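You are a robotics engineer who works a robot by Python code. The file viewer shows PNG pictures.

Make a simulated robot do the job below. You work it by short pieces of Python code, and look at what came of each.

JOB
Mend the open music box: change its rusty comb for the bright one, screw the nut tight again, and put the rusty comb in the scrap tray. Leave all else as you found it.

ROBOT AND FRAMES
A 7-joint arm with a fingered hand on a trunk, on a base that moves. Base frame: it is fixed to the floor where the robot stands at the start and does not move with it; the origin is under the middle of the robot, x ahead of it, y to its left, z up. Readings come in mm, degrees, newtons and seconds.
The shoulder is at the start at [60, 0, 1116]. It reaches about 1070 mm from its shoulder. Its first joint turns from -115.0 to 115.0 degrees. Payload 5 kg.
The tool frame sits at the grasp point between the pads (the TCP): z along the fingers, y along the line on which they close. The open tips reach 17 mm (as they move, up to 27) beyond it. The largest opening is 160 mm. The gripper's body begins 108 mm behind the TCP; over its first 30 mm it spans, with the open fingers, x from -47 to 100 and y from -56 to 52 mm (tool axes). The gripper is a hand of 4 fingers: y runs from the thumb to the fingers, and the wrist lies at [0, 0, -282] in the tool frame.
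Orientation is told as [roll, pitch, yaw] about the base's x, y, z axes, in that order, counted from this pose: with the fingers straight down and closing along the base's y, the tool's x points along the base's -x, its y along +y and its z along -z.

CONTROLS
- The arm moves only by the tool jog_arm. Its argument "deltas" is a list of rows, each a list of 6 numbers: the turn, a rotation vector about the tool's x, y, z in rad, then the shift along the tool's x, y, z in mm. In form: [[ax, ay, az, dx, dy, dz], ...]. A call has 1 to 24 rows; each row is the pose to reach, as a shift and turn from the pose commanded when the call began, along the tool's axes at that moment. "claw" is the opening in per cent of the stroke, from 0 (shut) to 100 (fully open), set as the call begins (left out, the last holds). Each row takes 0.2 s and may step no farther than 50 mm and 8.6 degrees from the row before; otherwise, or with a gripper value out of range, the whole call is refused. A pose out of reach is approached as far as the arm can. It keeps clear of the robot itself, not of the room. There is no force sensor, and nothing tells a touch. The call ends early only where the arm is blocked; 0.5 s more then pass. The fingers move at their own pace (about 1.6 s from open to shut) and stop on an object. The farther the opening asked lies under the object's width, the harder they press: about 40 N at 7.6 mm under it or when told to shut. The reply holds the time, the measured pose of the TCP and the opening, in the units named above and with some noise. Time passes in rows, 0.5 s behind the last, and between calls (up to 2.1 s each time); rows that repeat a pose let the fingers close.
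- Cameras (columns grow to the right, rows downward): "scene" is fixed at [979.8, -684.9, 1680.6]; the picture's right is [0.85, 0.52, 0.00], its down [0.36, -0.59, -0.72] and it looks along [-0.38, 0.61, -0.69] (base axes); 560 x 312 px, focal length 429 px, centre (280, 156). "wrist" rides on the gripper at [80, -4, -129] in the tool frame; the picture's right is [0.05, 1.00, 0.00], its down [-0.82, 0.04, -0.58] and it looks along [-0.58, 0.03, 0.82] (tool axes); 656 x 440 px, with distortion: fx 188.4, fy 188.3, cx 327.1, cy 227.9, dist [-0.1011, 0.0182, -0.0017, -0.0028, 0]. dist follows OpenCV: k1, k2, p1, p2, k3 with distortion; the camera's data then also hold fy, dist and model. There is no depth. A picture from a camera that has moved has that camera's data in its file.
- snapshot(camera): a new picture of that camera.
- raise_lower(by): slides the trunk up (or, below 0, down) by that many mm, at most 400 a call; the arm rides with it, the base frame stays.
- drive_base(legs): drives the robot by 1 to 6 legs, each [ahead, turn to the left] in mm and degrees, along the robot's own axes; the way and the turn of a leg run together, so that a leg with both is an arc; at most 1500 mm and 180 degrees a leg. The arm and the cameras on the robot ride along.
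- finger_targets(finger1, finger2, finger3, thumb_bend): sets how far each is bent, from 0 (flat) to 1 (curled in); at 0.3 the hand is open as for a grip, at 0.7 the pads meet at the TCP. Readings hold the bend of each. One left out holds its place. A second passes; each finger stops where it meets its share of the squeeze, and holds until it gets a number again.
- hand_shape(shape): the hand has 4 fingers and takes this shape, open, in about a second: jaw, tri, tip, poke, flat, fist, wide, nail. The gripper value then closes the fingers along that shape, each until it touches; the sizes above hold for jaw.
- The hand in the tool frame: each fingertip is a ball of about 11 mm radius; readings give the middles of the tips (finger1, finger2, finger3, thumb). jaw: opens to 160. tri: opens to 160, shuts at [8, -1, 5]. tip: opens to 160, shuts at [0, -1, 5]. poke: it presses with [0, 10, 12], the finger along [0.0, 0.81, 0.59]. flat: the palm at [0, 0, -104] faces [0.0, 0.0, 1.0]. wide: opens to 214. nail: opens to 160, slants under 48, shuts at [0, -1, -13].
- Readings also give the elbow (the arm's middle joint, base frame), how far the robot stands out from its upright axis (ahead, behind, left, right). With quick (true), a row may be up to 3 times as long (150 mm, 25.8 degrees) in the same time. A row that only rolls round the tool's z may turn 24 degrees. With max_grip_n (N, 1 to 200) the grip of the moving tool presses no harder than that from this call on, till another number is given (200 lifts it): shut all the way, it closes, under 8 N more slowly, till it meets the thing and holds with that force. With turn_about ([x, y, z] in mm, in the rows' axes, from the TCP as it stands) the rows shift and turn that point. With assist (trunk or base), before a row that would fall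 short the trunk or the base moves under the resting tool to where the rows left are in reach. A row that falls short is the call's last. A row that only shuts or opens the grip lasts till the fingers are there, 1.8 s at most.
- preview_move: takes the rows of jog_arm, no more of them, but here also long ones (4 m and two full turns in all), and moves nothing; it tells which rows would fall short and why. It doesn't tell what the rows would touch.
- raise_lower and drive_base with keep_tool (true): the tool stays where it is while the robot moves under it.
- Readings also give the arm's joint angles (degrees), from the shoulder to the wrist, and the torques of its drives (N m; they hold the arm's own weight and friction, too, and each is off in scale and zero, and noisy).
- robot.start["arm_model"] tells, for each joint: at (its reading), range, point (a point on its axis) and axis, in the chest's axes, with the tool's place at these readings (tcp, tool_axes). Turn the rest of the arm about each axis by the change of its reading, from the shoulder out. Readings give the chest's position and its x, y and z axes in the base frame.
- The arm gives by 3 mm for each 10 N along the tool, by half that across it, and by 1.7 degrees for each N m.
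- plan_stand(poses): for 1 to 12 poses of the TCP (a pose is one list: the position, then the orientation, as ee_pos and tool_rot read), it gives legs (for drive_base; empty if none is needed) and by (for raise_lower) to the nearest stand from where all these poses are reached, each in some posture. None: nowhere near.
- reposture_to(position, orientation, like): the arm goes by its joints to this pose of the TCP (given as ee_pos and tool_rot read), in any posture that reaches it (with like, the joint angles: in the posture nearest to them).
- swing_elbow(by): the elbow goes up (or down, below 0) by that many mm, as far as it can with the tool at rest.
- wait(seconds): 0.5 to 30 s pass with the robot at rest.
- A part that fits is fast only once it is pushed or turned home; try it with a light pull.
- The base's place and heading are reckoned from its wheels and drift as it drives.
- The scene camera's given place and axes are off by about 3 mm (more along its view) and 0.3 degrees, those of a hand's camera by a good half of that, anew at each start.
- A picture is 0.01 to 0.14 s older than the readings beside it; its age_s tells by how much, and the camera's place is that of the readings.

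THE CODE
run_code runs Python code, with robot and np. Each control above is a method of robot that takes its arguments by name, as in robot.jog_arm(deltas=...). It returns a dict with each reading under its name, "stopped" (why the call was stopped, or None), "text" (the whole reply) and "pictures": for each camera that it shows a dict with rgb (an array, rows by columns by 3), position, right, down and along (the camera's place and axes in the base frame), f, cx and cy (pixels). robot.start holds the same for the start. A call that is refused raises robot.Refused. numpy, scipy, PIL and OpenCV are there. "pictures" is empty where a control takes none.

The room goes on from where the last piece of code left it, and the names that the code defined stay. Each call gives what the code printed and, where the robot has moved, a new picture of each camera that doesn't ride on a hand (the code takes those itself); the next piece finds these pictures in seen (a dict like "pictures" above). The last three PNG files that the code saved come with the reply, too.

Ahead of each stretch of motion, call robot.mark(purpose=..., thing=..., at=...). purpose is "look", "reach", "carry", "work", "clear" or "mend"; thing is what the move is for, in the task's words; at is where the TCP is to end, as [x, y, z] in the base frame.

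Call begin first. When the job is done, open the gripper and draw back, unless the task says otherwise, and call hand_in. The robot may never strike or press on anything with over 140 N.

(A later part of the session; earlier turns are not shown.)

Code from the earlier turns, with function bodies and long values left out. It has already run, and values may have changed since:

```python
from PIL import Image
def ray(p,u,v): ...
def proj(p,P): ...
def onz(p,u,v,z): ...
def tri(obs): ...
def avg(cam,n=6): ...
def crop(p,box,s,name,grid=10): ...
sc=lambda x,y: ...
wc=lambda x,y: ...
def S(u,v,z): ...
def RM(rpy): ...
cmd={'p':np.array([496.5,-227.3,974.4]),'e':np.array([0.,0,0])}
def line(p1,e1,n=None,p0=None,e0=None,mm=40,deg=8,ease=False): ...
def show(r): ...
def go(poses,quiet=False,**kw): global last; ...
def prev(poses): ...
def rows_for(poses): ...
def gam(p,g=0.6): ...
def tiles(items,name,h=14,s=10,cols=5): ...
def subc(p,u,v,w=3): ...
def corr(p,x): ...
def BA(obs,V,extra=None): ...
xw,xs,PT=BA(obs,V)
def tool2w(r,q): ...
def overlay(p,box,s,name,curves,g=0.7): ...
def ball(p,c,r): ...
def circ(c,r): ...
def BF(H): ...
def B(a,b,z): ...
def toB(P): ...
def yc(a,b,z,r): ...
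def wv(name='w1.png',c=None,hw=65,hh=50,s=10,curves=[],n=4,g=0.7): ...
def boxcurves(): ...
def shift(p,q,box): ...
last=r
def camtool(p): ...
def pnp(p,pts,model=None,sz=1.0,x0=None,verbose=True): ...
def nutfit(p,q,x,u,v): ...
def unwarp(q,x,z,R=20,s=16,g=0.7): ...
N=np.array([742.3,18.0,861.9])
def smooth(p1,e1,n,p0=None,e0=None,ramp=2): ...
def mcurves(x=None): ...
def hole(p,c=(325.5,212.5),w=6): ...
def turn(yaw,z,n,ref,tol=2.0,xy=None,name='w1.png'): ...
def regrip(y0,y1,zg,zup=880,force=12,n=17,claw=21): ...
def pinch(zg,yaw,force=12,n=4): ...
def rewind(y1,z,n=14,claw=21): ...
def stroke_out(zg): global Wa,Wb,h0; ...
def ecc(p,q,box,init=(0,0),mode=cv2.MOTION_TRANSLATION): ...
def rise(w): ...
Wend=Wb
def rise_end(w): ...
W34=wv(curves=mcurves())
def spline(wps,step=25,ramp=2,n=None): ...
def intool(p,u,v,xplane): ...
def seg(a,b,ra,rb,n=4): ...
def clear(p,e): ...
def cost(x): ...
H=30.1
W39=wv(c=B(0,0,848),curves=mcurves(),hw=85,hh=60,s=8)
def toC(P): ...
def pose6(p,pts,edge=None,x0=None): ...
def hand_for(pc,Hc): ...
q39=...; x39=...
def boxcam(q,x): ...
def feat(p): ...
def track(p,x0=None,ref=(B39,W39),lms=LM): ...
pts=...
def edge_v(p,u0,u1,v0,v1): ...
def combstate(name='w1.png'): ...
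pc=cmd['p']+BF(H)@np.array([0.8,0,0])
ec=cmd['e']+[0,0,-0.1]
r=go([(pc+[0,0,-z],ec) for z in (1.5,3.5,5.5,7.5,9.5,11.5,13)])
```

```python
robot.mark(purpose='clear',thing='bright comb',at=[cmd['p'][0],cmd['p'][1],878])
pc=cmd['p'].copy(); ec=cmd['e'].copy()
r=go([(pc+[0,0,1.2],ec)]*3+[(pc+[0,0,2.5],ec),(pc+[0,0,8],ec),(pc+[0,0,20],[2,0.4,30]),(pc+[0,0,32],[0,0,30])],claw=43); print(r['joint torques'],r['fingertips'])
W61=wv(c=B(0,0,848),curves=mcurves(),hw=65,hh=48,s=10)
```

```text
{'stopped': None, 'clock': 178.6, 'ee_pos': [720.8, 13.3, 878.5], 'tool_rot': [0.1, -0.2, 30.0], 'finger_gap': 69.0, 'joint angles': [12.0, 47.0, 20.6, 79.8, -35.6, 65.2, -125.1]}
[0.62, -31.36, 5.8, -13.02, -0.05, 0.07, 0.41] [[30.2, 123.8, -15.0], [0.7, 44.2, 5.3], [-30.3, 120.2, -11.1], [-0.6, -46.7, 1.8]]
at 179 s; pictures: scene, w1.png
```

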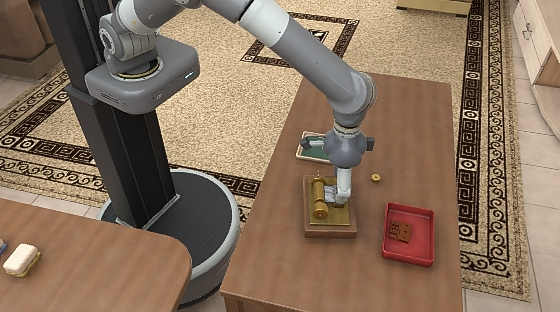

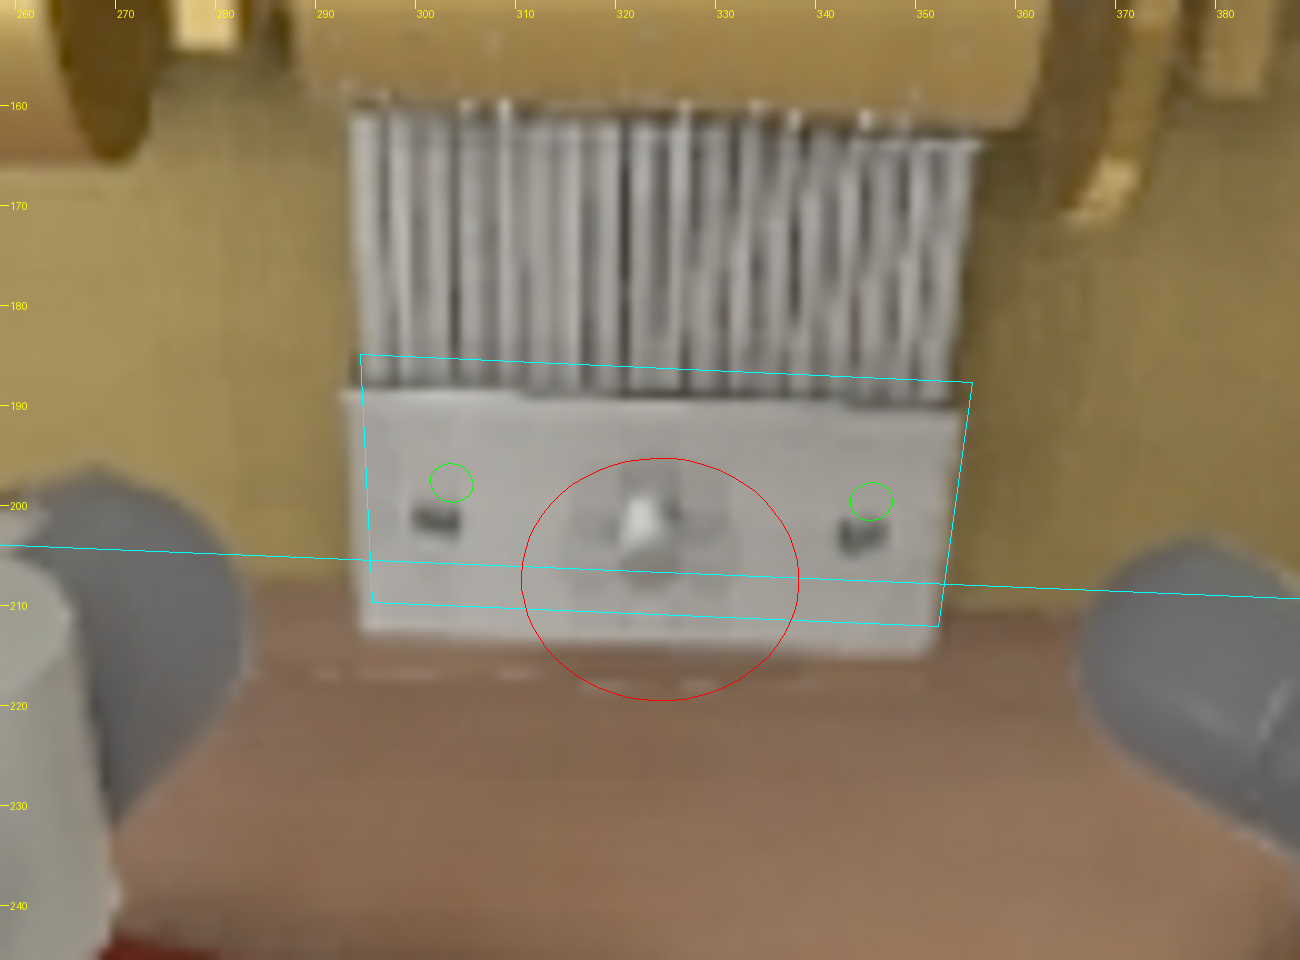

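```python
a=crop(gam(W61,0.9),(285,152,365,222),9,'w1.png',5); b=crop(gam(W39,0.6),(288,152,368,222),9,'w1.png',5)
o=Image.new('RGB',(1440,630)); o.paste(a,(0,0)); o.paste(b,(720,0)); o.save('w1.png')
xb=track(W61)
xc=pose6(W61,dict(tL=(293.3,160.8),tR=(356.8,163.7),c3=(292.6,188.3),c4=(354.6,190.6),c2=(294.4,212.7),c1=(351.6,215.3),hB=(302.1,201.1),hA=(344.7,202.6)))
print(BF(xb[3]).T@(xc[:3]-xb[:3]),xc[5]-xb[3])
x39t=track(W39)
xr=pose6(W39,dict(c3=(296.5,188.1),c4=(358.0,190.4),c2=(297.4,212.6),c1=(354.6,214.8),hB=(305.3,200.8),hA=(347.6,202.4)))
print(BF(x39t[3]).T@(xr[:3]-x39t[:3]),xr[5]-x39t[3])
```

```text
track [726.17  14.34   1.25  30.35] [0.01, 0.01, 0.01, 0.13, 0.19, 0.02]
pose [725.41  13.92 851.86  -0.32   1.9   30.39] sd [0.18 0.13 0.41 0.67 0.65 0.25] res [-0.  -0.1 -0.1  0.1 -0.1 -0.1  0.1  0.   0.1  0.1  0.  -0.3  0.   0.  -0.1  0.3]
[ -0.87   0.02 850.62] 0.041485322858978435
track [724.23  14.05   0.3   30.36] [0.0, 0.0, 0.0, 0.0, 0.0, 0.0]
pose [724.02  13.93 849.1   -1.55   1.62  29.76] sd [0.28 0.19 0.6  1.01 1.06 0.5 ] res [-0.3 -0.2 -0.   0.   0.1  0.1 -0.2 -0.1  0.2  0.1  0.2  0.2]
[ -0.24   0.01 848.8 ] -0.5974406206002918
at 179 s; pictures: w1.png
```

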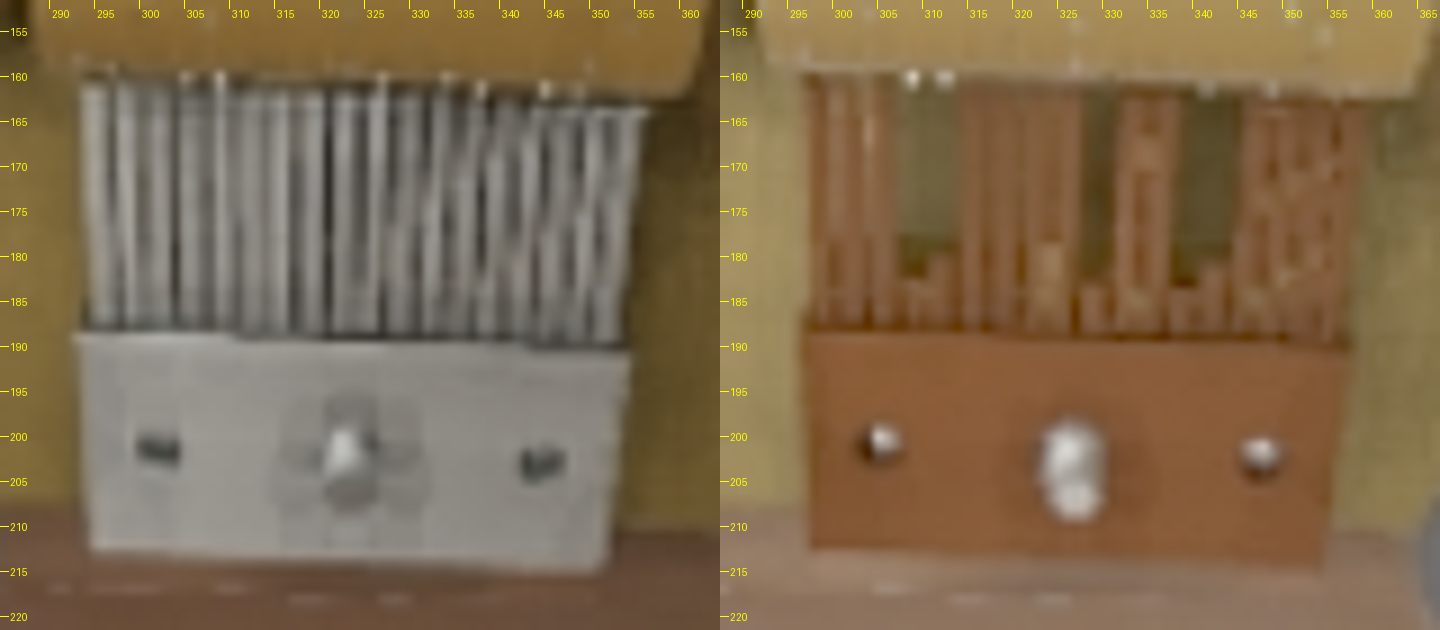

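```python
N[:2]=[724.0,14.2]; H=30.3
robot.mark(purpose='work',thing='bright comb',at=list(B(0,0,849)))
pp=B(-0.5,0.5,0)
r=go([(pp+[0,0,z],[0,0,H]) for z in (877,873,868,862,858)],claw=15); print(r['fingertips'],r['joint torques'])
W62=wv('w0.png',c=B(0,0,848),curves=mcurves(),hw=65,hh=48,s=10)
```

```text
{'stopped': None, 'clock': 180.1, 'ee_pos': [722.0, 14.1, 856.2], 'tool_rot': [-0.1, 0.1, 30.4], 'finger_gap': 26.5, 'joint angles': [11.5, 49.0, 20.1, 79.7, -36.0, 63.1, -124.2]}
[[29.6, 123.3, -13.0], [0.2, 22.2, -12.2], [-29.5, 121.2, -11.2], [0.1, -27.2, -13.4]] [0.94, -32.27, 5.84, -12.28, 0.03, -0.12, 0.48]
at 180 s; pictures: scene, w0.png
```

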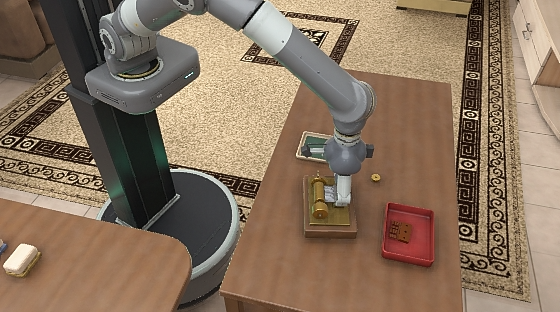

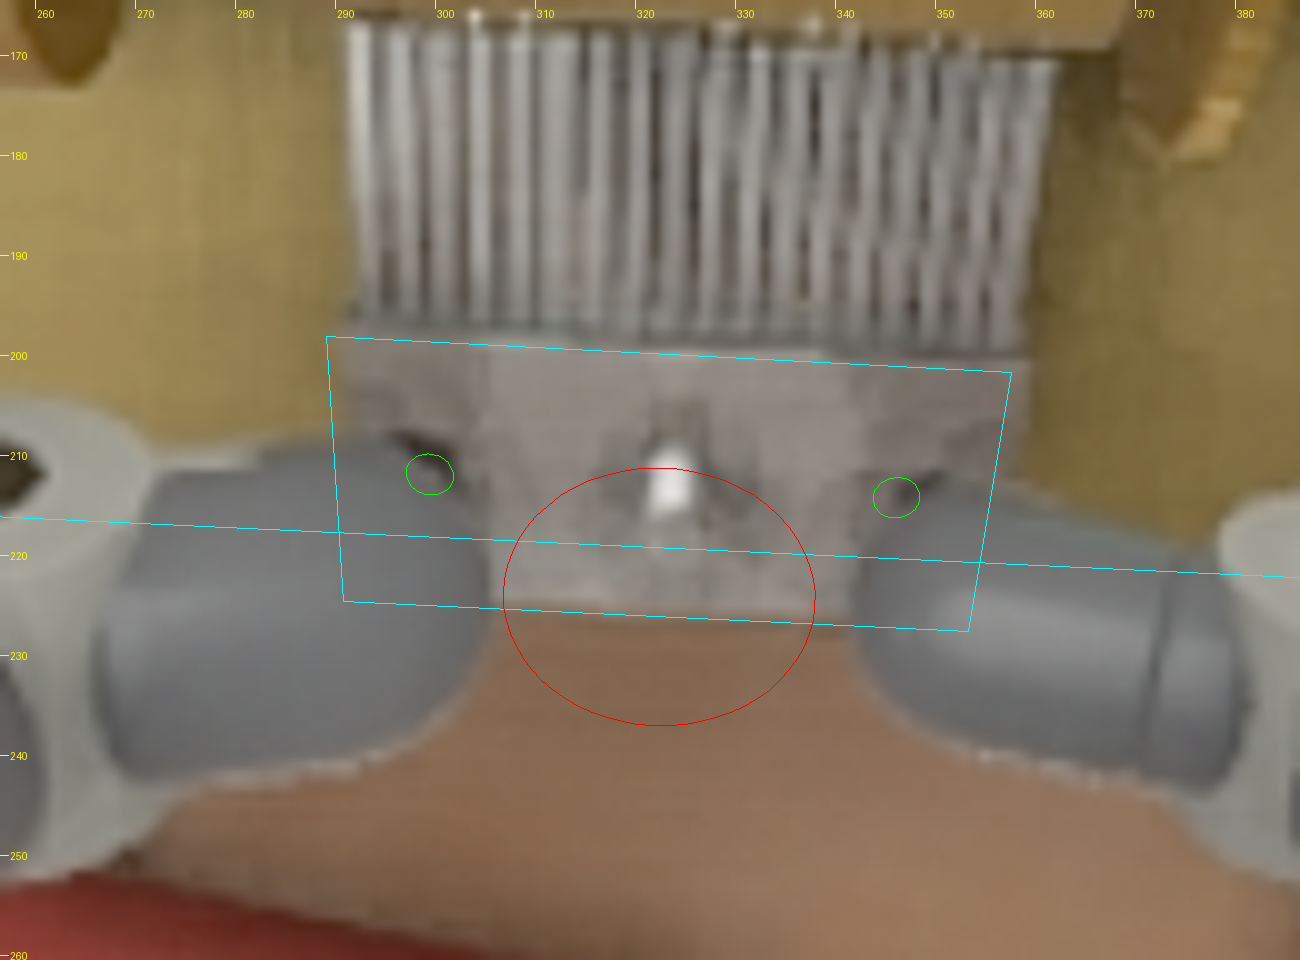

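```python
pp=B(0.3,1.0,0)
r=go([(pp+[0,0,z],[0,0,H]) for z in (856,854,851,848,845.5,843.5)],claw=11); print(r['fingertips'],r['joint torques'])
W63=wv('w1.png',c=B(0,0,848),curves=mcurves(),hw=65,hh=48,s=10)
```

```text
{'stopped': None, 'clock': 181.8, 'ee_pos': [723.6, 14.5, 848.0], 'tool_rot': [-0.3, -0.2, 30.3], 'finger_gap': 18.0, 'joint angles': [11.3, 50.0, 19.9, 79.4, -36.1, 61.9, -123.5]}
[[30.2, 121.2, -12.4], [-0.5, 18.7, -13.2], [-29.7, 122.6, -12.7], [-0.1, -20.1, -15.3]] [-0.33, -24.54, 5.98, -8.09, 0.54, -0.01, 0.37]
at 182 s; pictures: scene, w1.png
```

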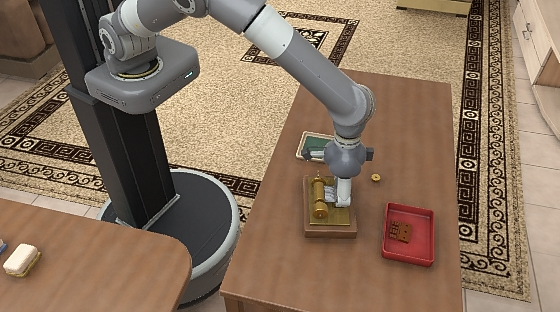

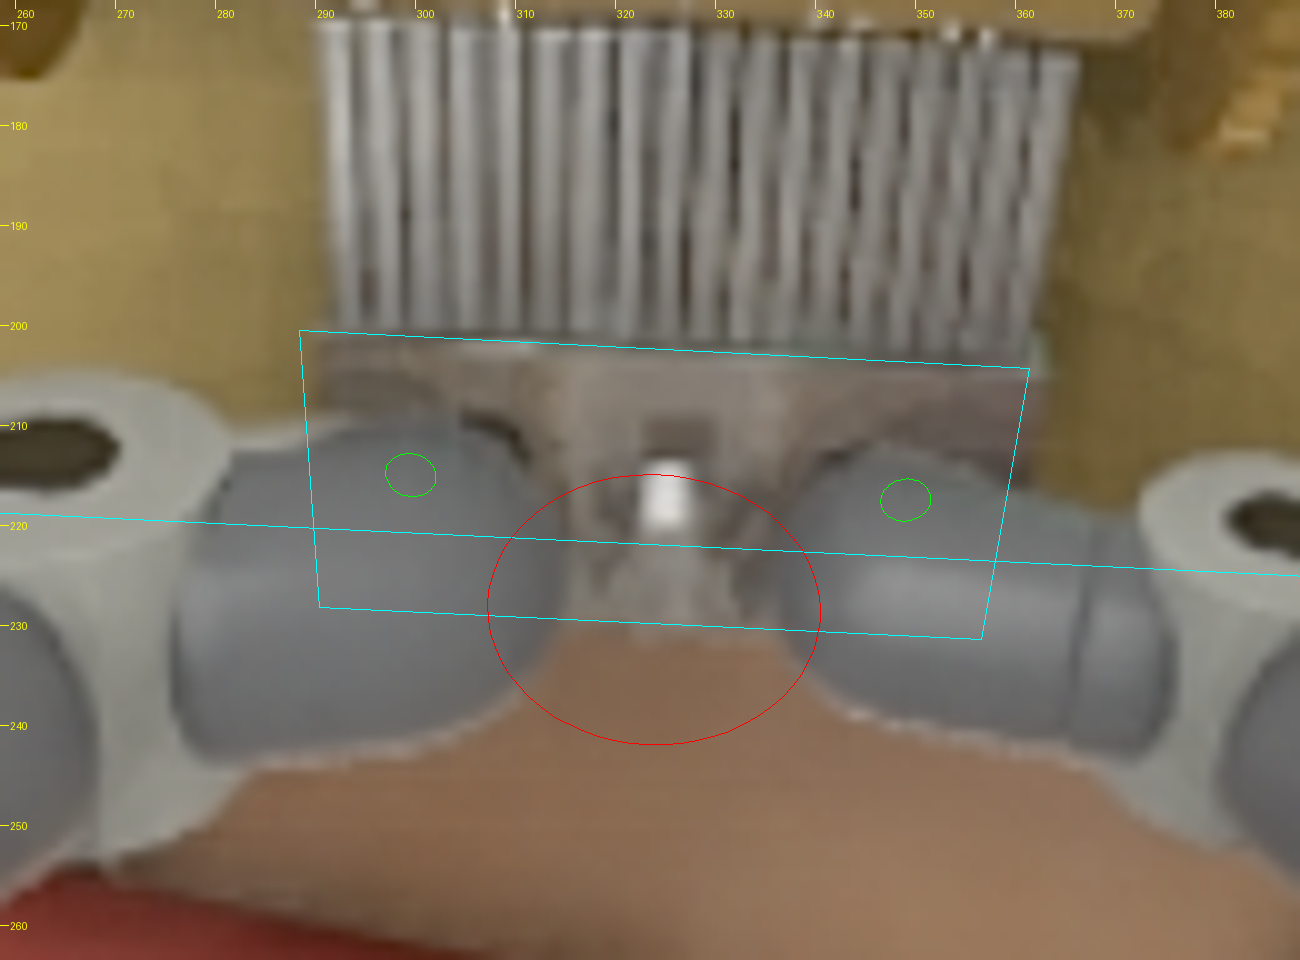

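```python
r=go([(pp+[0,0,z],[0,0,H]) for z in (841,838.5,837)]); print(r['fingertips'],r['joint torques'])
W64=wv('w1.png',c=B(0,0,848),curves=mcurves(),hw=65,hh=60,s=9)
for nm,bx in [('teeth',(294,176,360,206)),('tips',(294,168,362,178)),('drum',(292,140,368,166)),('bear',(262,138,284,168)),('stud',(319,208,332,224))]: print(nm,ecc(W63,W64,bx))
```

```text
{'stopped': None, 'clock': 182.9, 'ee_pos': [723.7, 14.6, 848.1], 'tool_rot': [-0.5, -0.3, 30.3], 'finger_gap': 17.8, 'joint angles': [11.2, 50.1, 19.8, 79.3, -36.2, 61.8, -123.3]}
[[29.5, 118.0, -9.3], [-0.5, 18.7, -13.2], [-29.7, 122.6, -12.7], [-0.1, -20.1, -15.3]] [-1.86, -18.43, 5.9, -5.47, 0.75, -0.93, 0.43]
teeth (0.968, array([-0.03, -0.21]))
tips (0.949, array([-0.07, -0.08]))
drum (0.999, array([-0.03, -0.05]))
bear (0.995, array([-0.12, -0.12]))
stud (0.994, array([-0.09, -0.21]))
at 183 s; pictures: scene, w1.png
```

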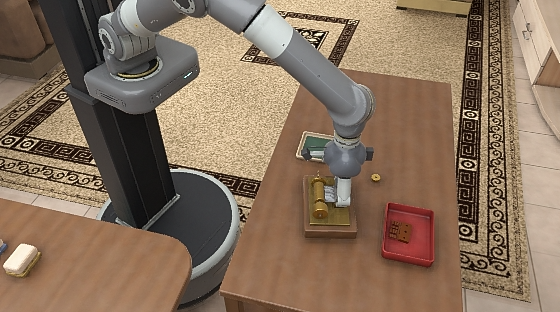

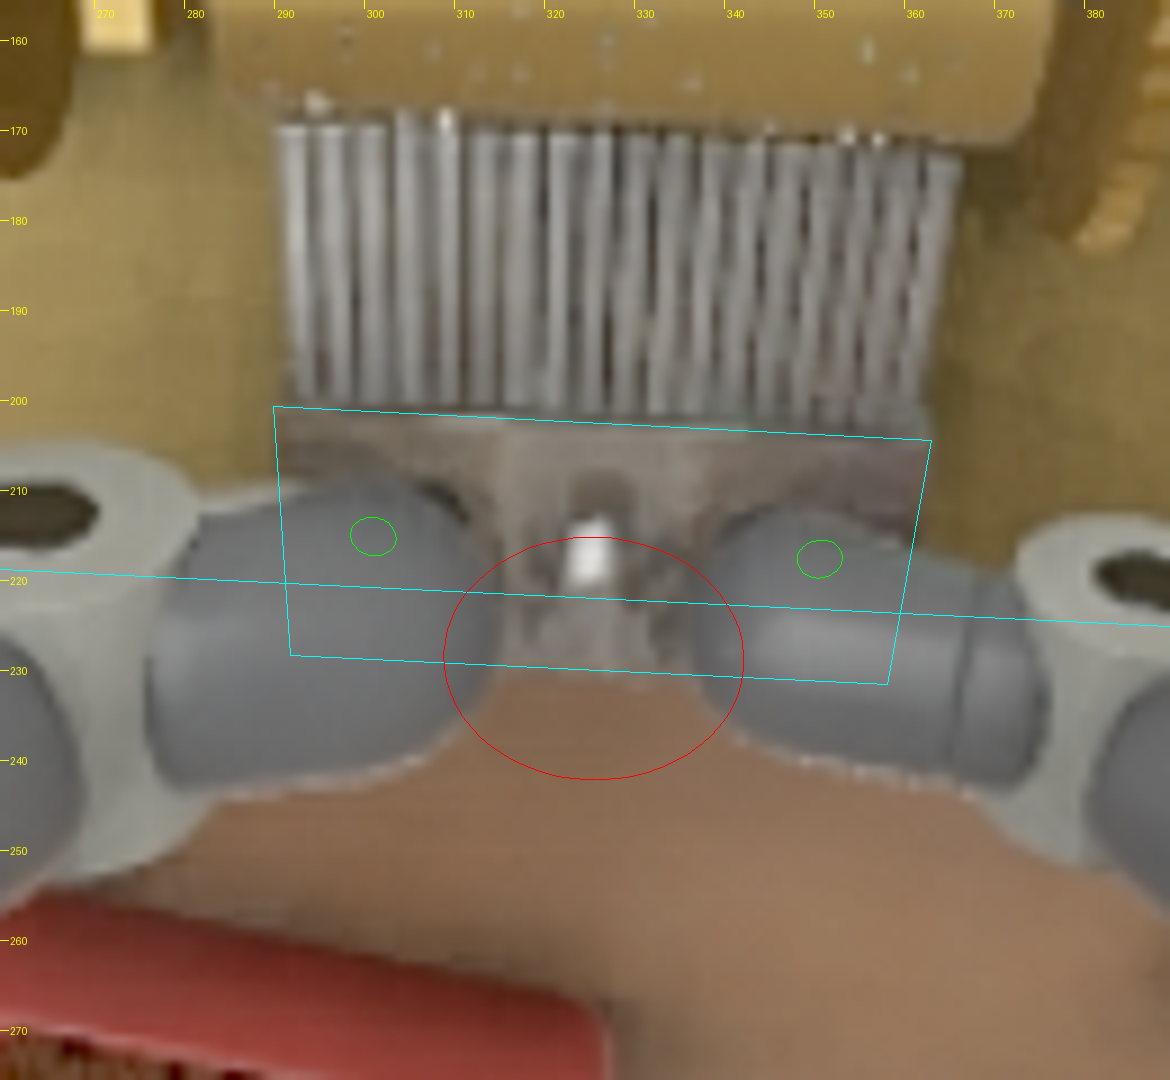

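```python
robot.mark(purpose='clear',thing='bright comb',at=[726,30,888])
r=go([(pp+[0,0,z],[0,0,H]) for z in (846,854,868)]+[(pp+[1,5,882],[0,0,H]),(pp+[4,18,890],[0,0,29])])
W65=wv('w0.png',c=B(0,0,848),curves=mcurves(),hw=65,hh=48,s=10)
robot.mark(purpose='reach',thing='nut',at=[769,170.4,799.5])
r=robot.hand_shape(shape='tip')
P=spline([([741,80,890],[0,0,26]),([758,138,872],[0,0,22]),([768,168,840],[0,0,20]),([769.5,170.3,816],[0,0,20])],step=24)
r=go(P,claw=22); print(r['fingertips'])
W66=wv(c=[769,170.4,794],curves=[(circ([769,170.4,794],12),'red')])
```

```text
{'stopped': None, 'clock': 184.4, 'ee_pos': [727.1, 34.4, 890.9], 'tool_rot': [-0.1, -0.1, 29.2], 'finger_gap': 18.5, 'joint angles': [9.7, 47.0, 20.3, 77.8, -36.2, 67.6, -123.7]}
{'stopped': None, 'clock': 187.9, 'ee_pos': [769.3, 170.5, 813.0], 'tool_rot': [0.0, 0.2, 20.1], 'finger_gap': 38.8, 'joint angles': [-5.5, 62.8, 17.1, 58.5, -37.3, 71.3, -107.5]}
[[29.9, 124.5, -14.0], [-0.2, 26.1, 6.0], [-29.9, 121.1, -10.7], [0.1, -35.0, 3.7]]
at 188 s; pictures: scene, w0.png, w1.png
```

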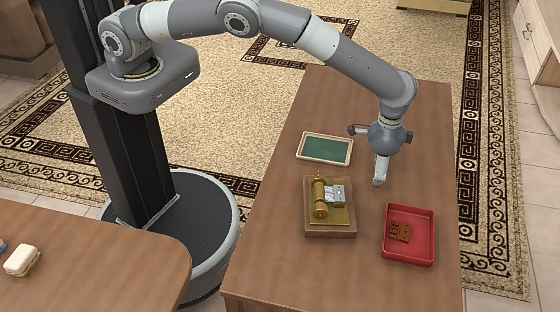

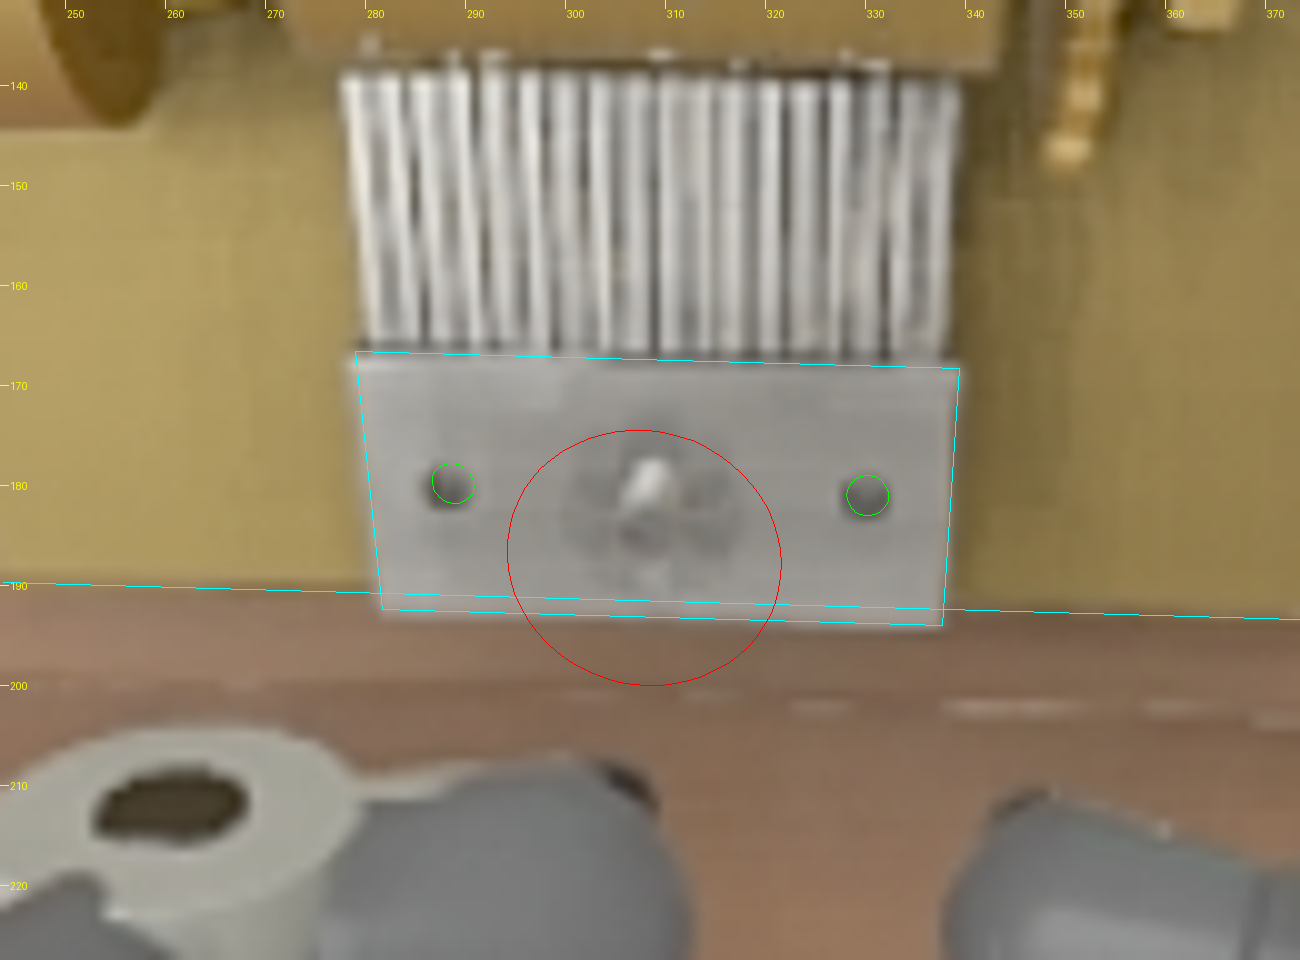

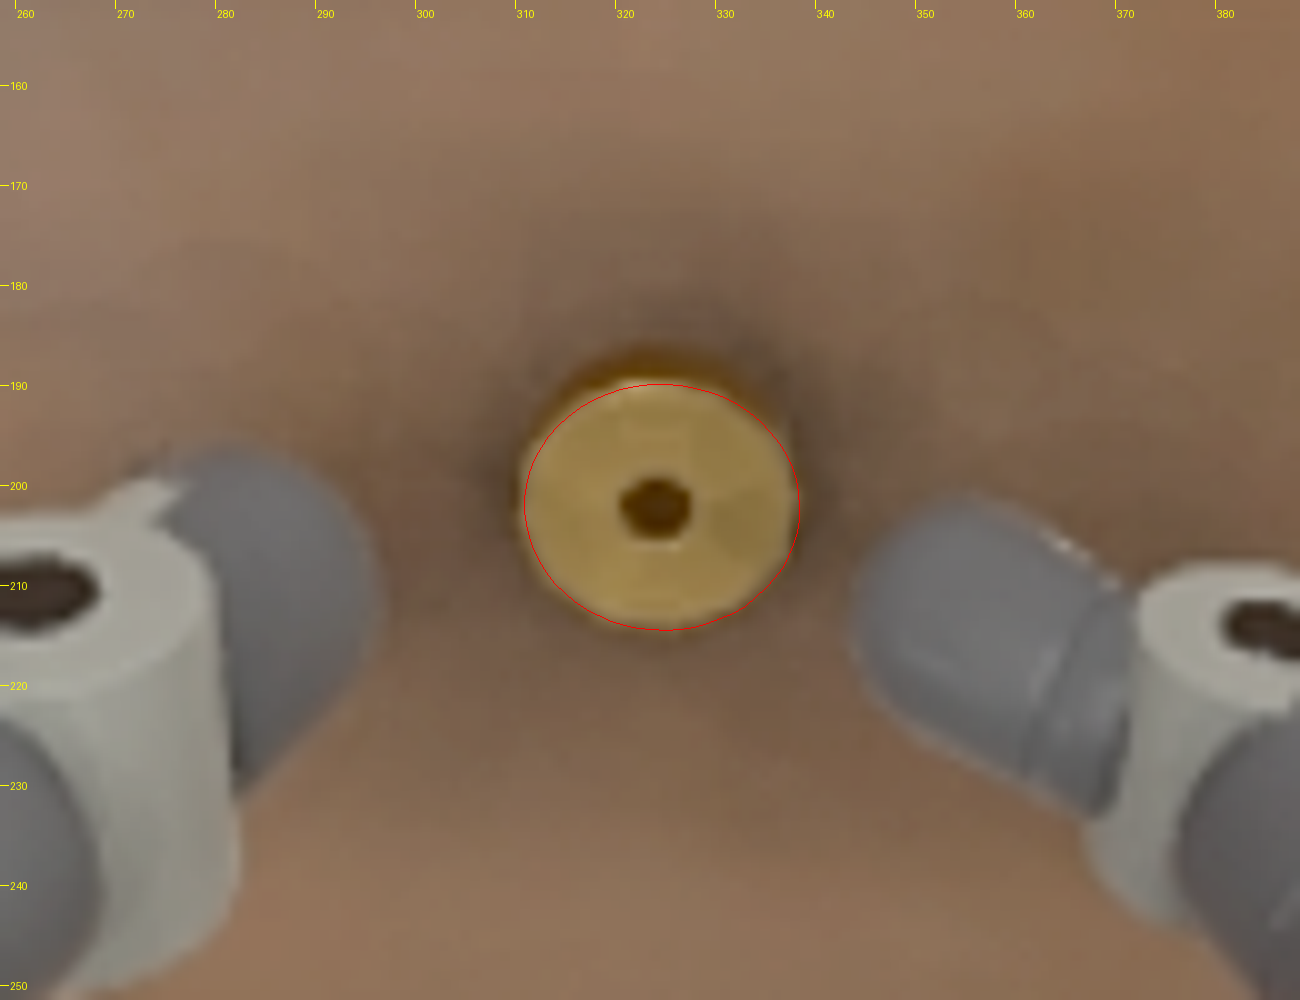

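```python
pp=np.array([769.3,170.0,0]); E=[0.6,0,20]
r=go([(pp+[0,0,z],E) for z in (812,806,802,799.5)],claw=21); print(r['fingertips'],r['joint torques'])
W67=wv(c=[769,170.4,794],curves=[(circ([769,170.4,794],12),'red')])
```

```text
{'stopped': None, 'clock': 189.2, 'ee_pos': [768.4, 169.6, 798.4], 'tool_rot': [0.6, 0.0, 20.1], 'finger_gap': 32.6, 'joint angles': [-4.9, 63.7, 17.5, 59.2, -36.7, 69.1, -107.0]}
[[30.0, 125.2, -14.9], [-0.6, 26.5, 6.0], [-30.0, 123.8, -11.9], [-0.6, -27.5, 3.7]] [0.9, -34.74, 4.88, -12.09, -0.11, -0.08, 0.46]
at 189 s; pictures: scene, w1.png
```

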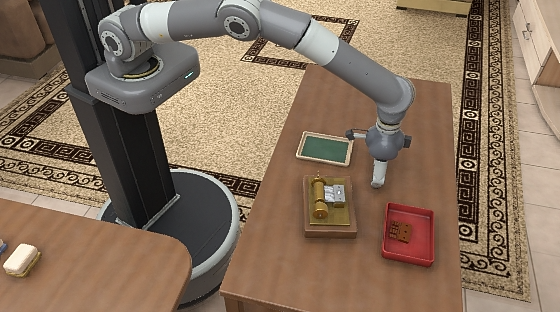

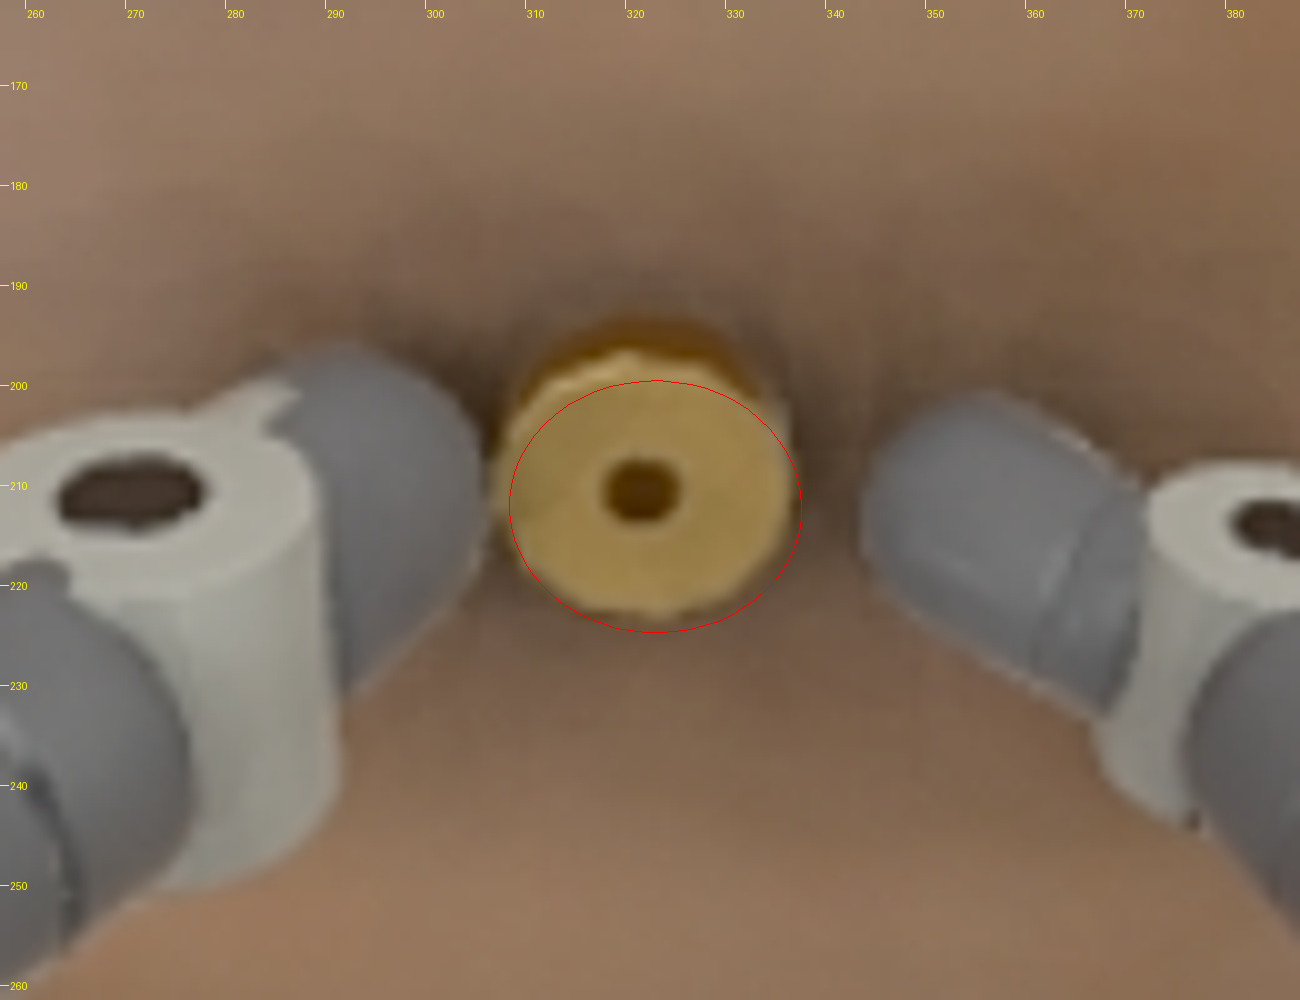

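```python
pp=pp+RM([0,0,20])@np.array([1.6,-3.0,0])
r=go([(pp+[0,0,800.3],E),(pp+[0,0,799.6],E)]); print(r['joint torques'])
W68=wv('w0.png',c=[769,170.4,794]); print(hole(W68,(324.5,212)))
```

```text
{'stopped': None, 'clock': 190.1, 'ee_pos': [768.4, 168.0, 799.3], 'tool_rot': [0.5, -0.1, 20.1], 'finger_gap': 33.1, 'joint angles': [-4.7, 63.5, 17.5, 59.6, -36.7, 68.8, -107.1]}
[1.74, -32.99, 4.41, -11.99, -0.23, 0.03, 0.45]
[325.06 212.19]
at 190 s; pictures: scene, w0.png
```

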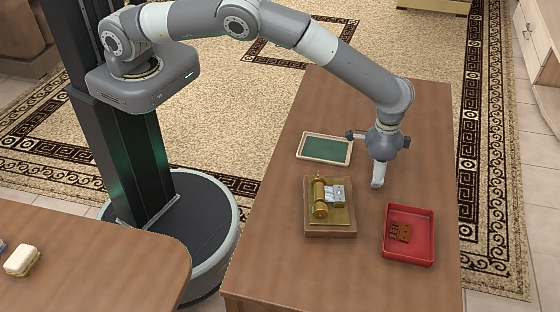

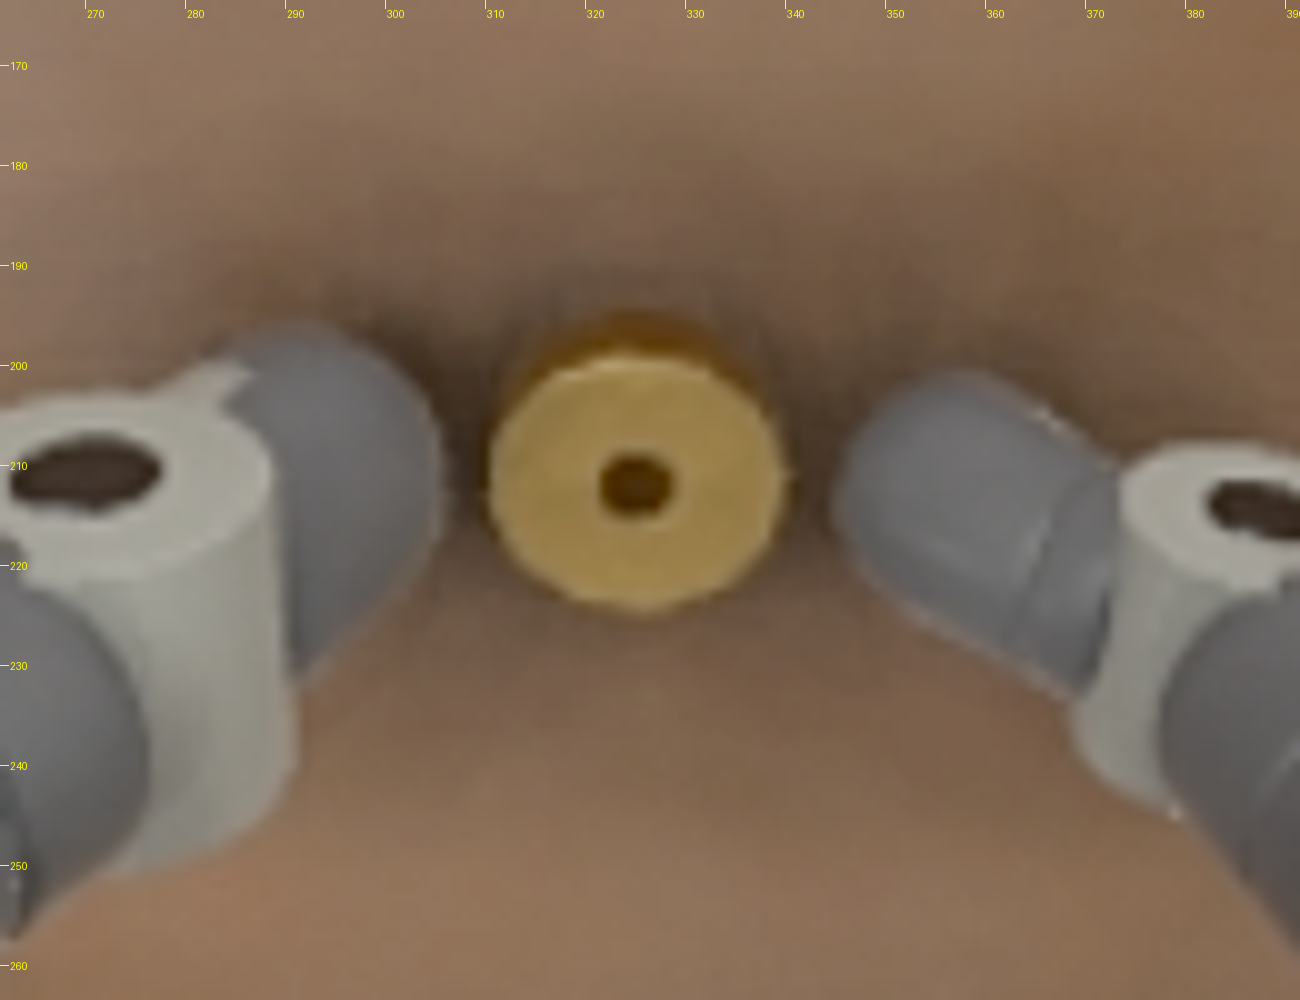

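```python
r=go([(pp+[0,0,799.6],E)]*6,claw=0,max_grip_n=12); print(r['bend'],r['fingertips'],r['joint torques'])
W69=wv('w0.png',c=[769,170.4,794]); print(hole(W69))
robot.mark(purpose='carry',thing='nut',at=[724,14.2,871])
r=go([(pp+[0,0,z],E) for z in (802,806,812)]); print(r['bend'],r['fingertips'],r['joint torques'])
W70=wv(c=[769,170.4,806]); print(hole(W70))
```

```text
{'stopped': None, 'clock': 192.5, 'ee_pos': [769.0, 166.1, 798.7], 'tool_rot': [0.5, -0.3, 20.1], 'finger_gap': 19.3, 'joint angles': [-4.6, 63.5, 17.4, 59.6, -36.8, 68.8, -107.1]}
[0.23, 0.67, 0.24, 0.65] [[29.7, 100.0, 2.7], [0.2, 17.9, 6.4], [-30.3, 98.3, 4.5], [-0.5, -23.5, 4.5]] [-0.08, -33.25, 6.1, -11.64, 0.46, 0.11, 0.45]
[323.99 212.27]
{'stopped': None, 'clock': 194.1, 'ee_pos': [769.1, 166.9, 809.9], 'tool_rot': [0.7, -0.1, 20.1], 'finger_gap': 18.6, 'joint angles': [-4.5, 62.4, 17.6, 59.8, -36.7, 69.8, -107.6]}
[0.24, 0.66, 0.27, 0.65] [[30.5, 98.1, 4.8], [0.2, 17.9, 6.4], [-29.9, 94.9, 4.1], [-0.5, -23.5, 4.5]] [1.04, -36.03, 5.8, -13.02, 0.11, -0.09, 0.46]
[323.99 212.33]
at 194 s; pictures: scene, w0.png, w1.png
```

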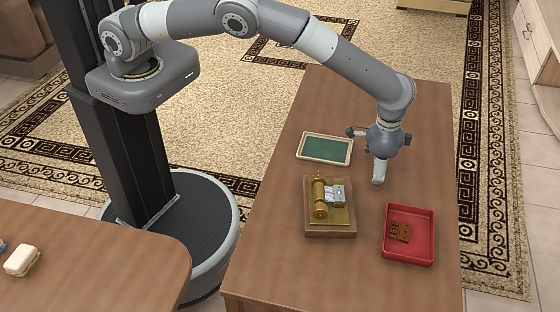

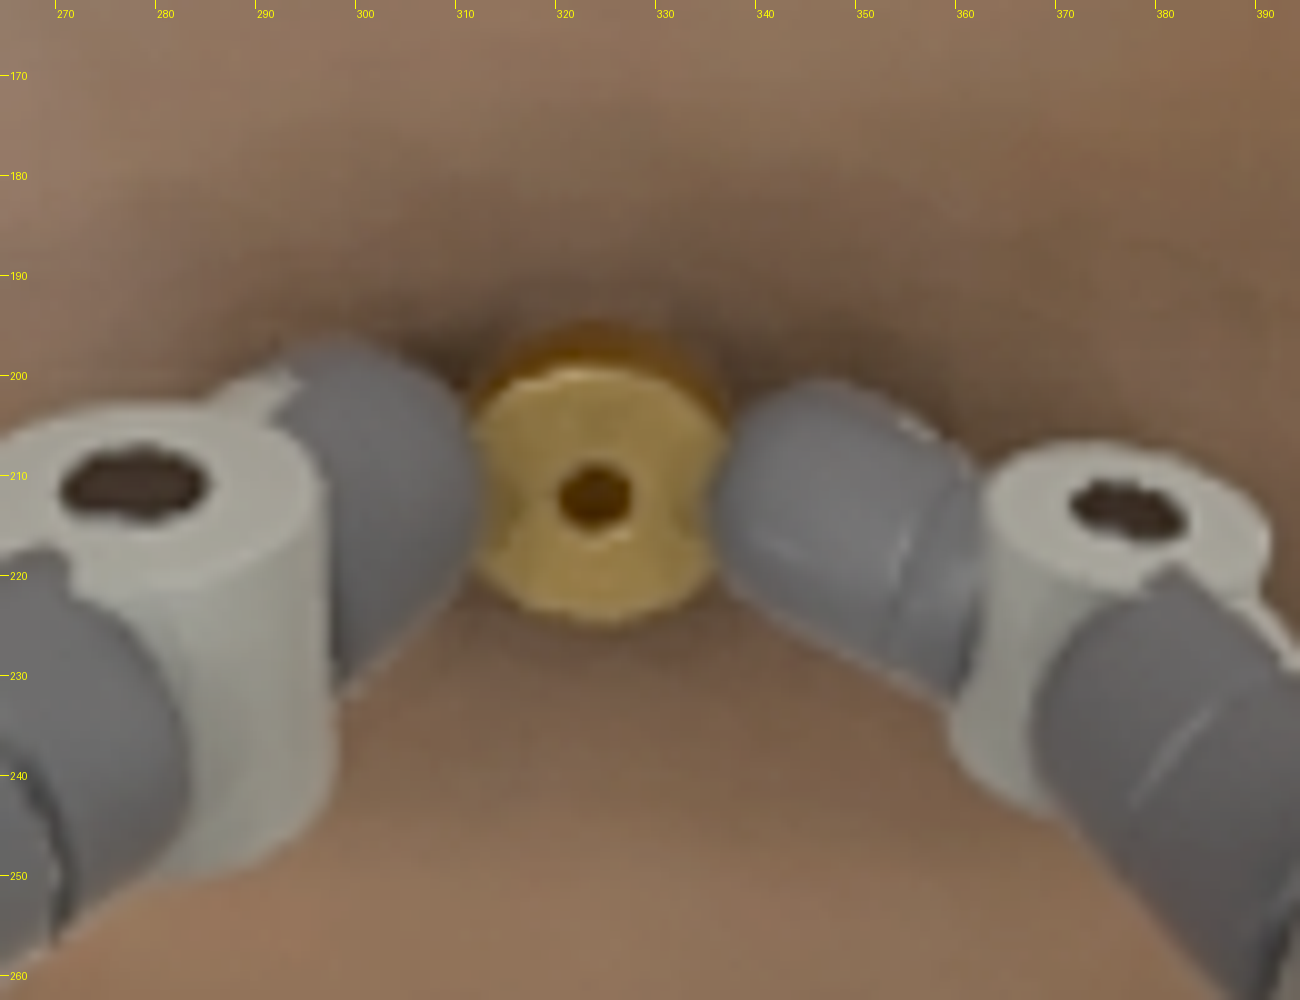

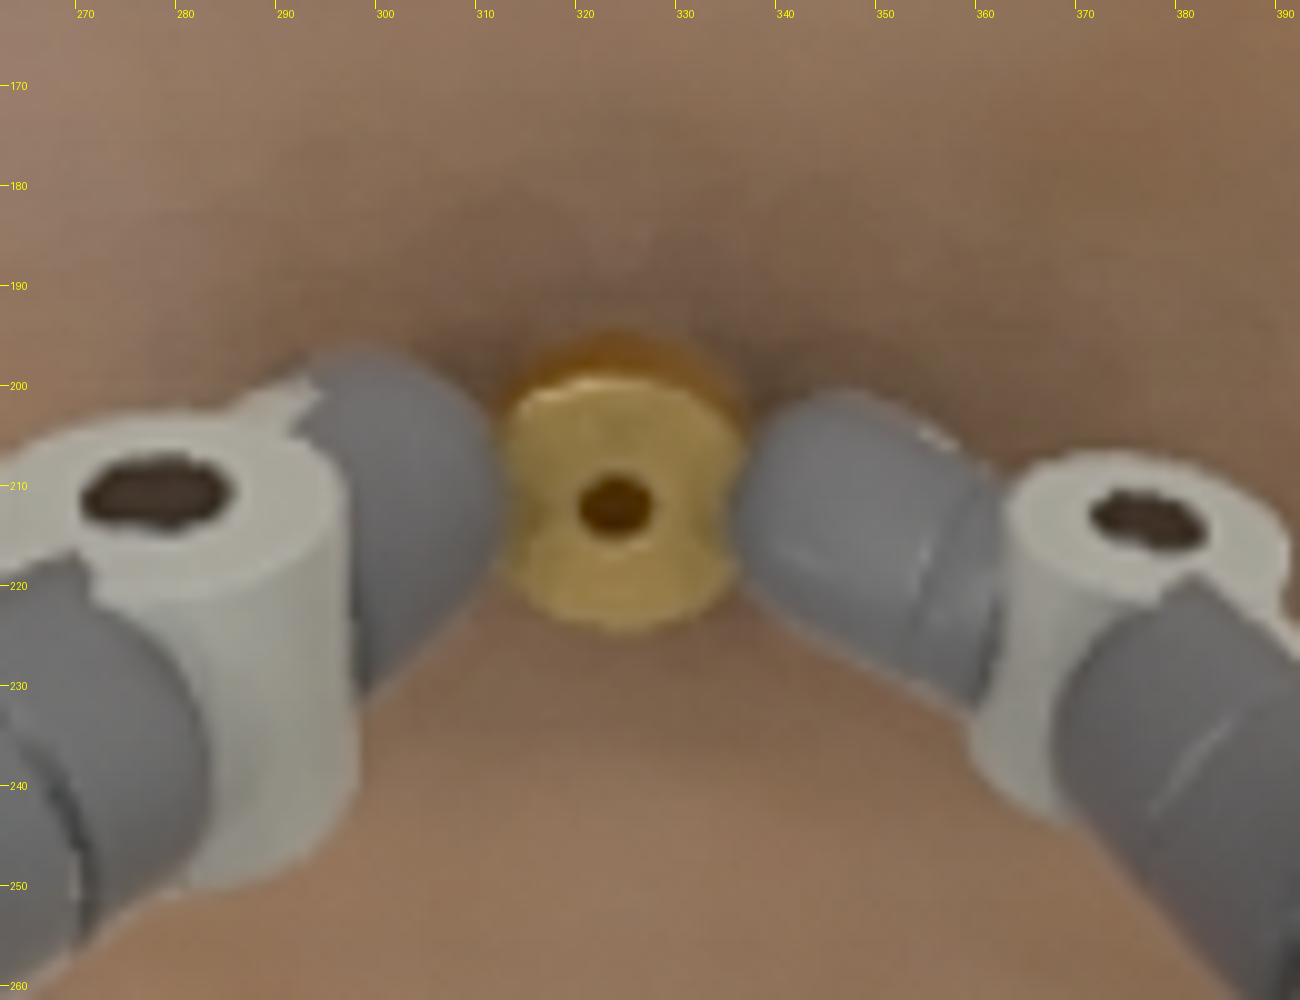

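```python
R32=RM([0.5,0,32]); off=R32@np.array([0.5,-1.5,5.5]); ph=np.array([N[0],N[1],0])-[off[0],off[1],0]
P=spline([([767,162,848],[0.6,0,21]),([756,125,886],[0.5,0,24]),([735,52,896],[0.5,0,29]),(ph+[0,0,884],[0.5,0,32])],step=22,ramp=2)
r=go(P); print(r['joint torques'])
def nutstate(name='w1.png',h=None,dz=None):
    w=avg('wrist',6); w['r']=last; xb=track(w); c=boxcam(corr(w,xw),xb); h=hole(w,(324.5,212.5)) if h is None else h
    P=onz(c,*h,c['position'][2]-dz); print('hole px',h,'nut top in box',P)
    crop(gam(w,0.8),(262,156,392,246),10,name); return w,P
x34=track(W34); c34=boxcam(corr(W34,xw),x34); z34,m=nutfit(None,c34,np.zeros(3),325.7,213.7); print('old grip: camera over nut top',c34['position'][2]-z34,m)
xw_=track(Wend); cw=boxcam(corr(Wend,xw),xw_); zz,m=nutfit(None,cw,np.zeros(3),325.1,212.4); print('threaded: top',zz,'camera over',cw['position'][2]-zz,m)
DZ=c34['position'][2]-z34+1.1
W71,Pn=nutstate(dz=DZ)
```

```text
{'stopped': None, 'clock': 196.9, 'ee_pos': [722.4, 12.9, 881.4], 'tool_rot': [0.3, 0.0, 31.9], 'finger_gap': 18.6, 'joint angles': [11.8, 47.1, 20.5, 79.0, -35.7, 66.3, -127.7]}
[0.46, -31.56, 5.66, -13.34, -0.06, 0.07, 0.48]
track [724.29  14.45   1.63  30.43] [0.01, 0.01, 0.01, 0.05, 0.15, 0.01]
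old grip: camera over nut top 134.09207924823363 1.0007071975896762
track [722.52  14.86   0.67  31.75] [0.01, 0.03, 0.01, 0.04, 0.11, 0.02]
threaded: top 864.8054894353843 camera over 134.10495139912814 0.07475789456999857
track [723.39  14.23   0.28  30.26] [0.0, 0.04, 0.01, 0.07, 0.11, 0.02]
hole px [324.02 212.3 ] nut top in box [ -0.2    0.52 875.31]
at 197 s; pictures: scene, w1.png
```

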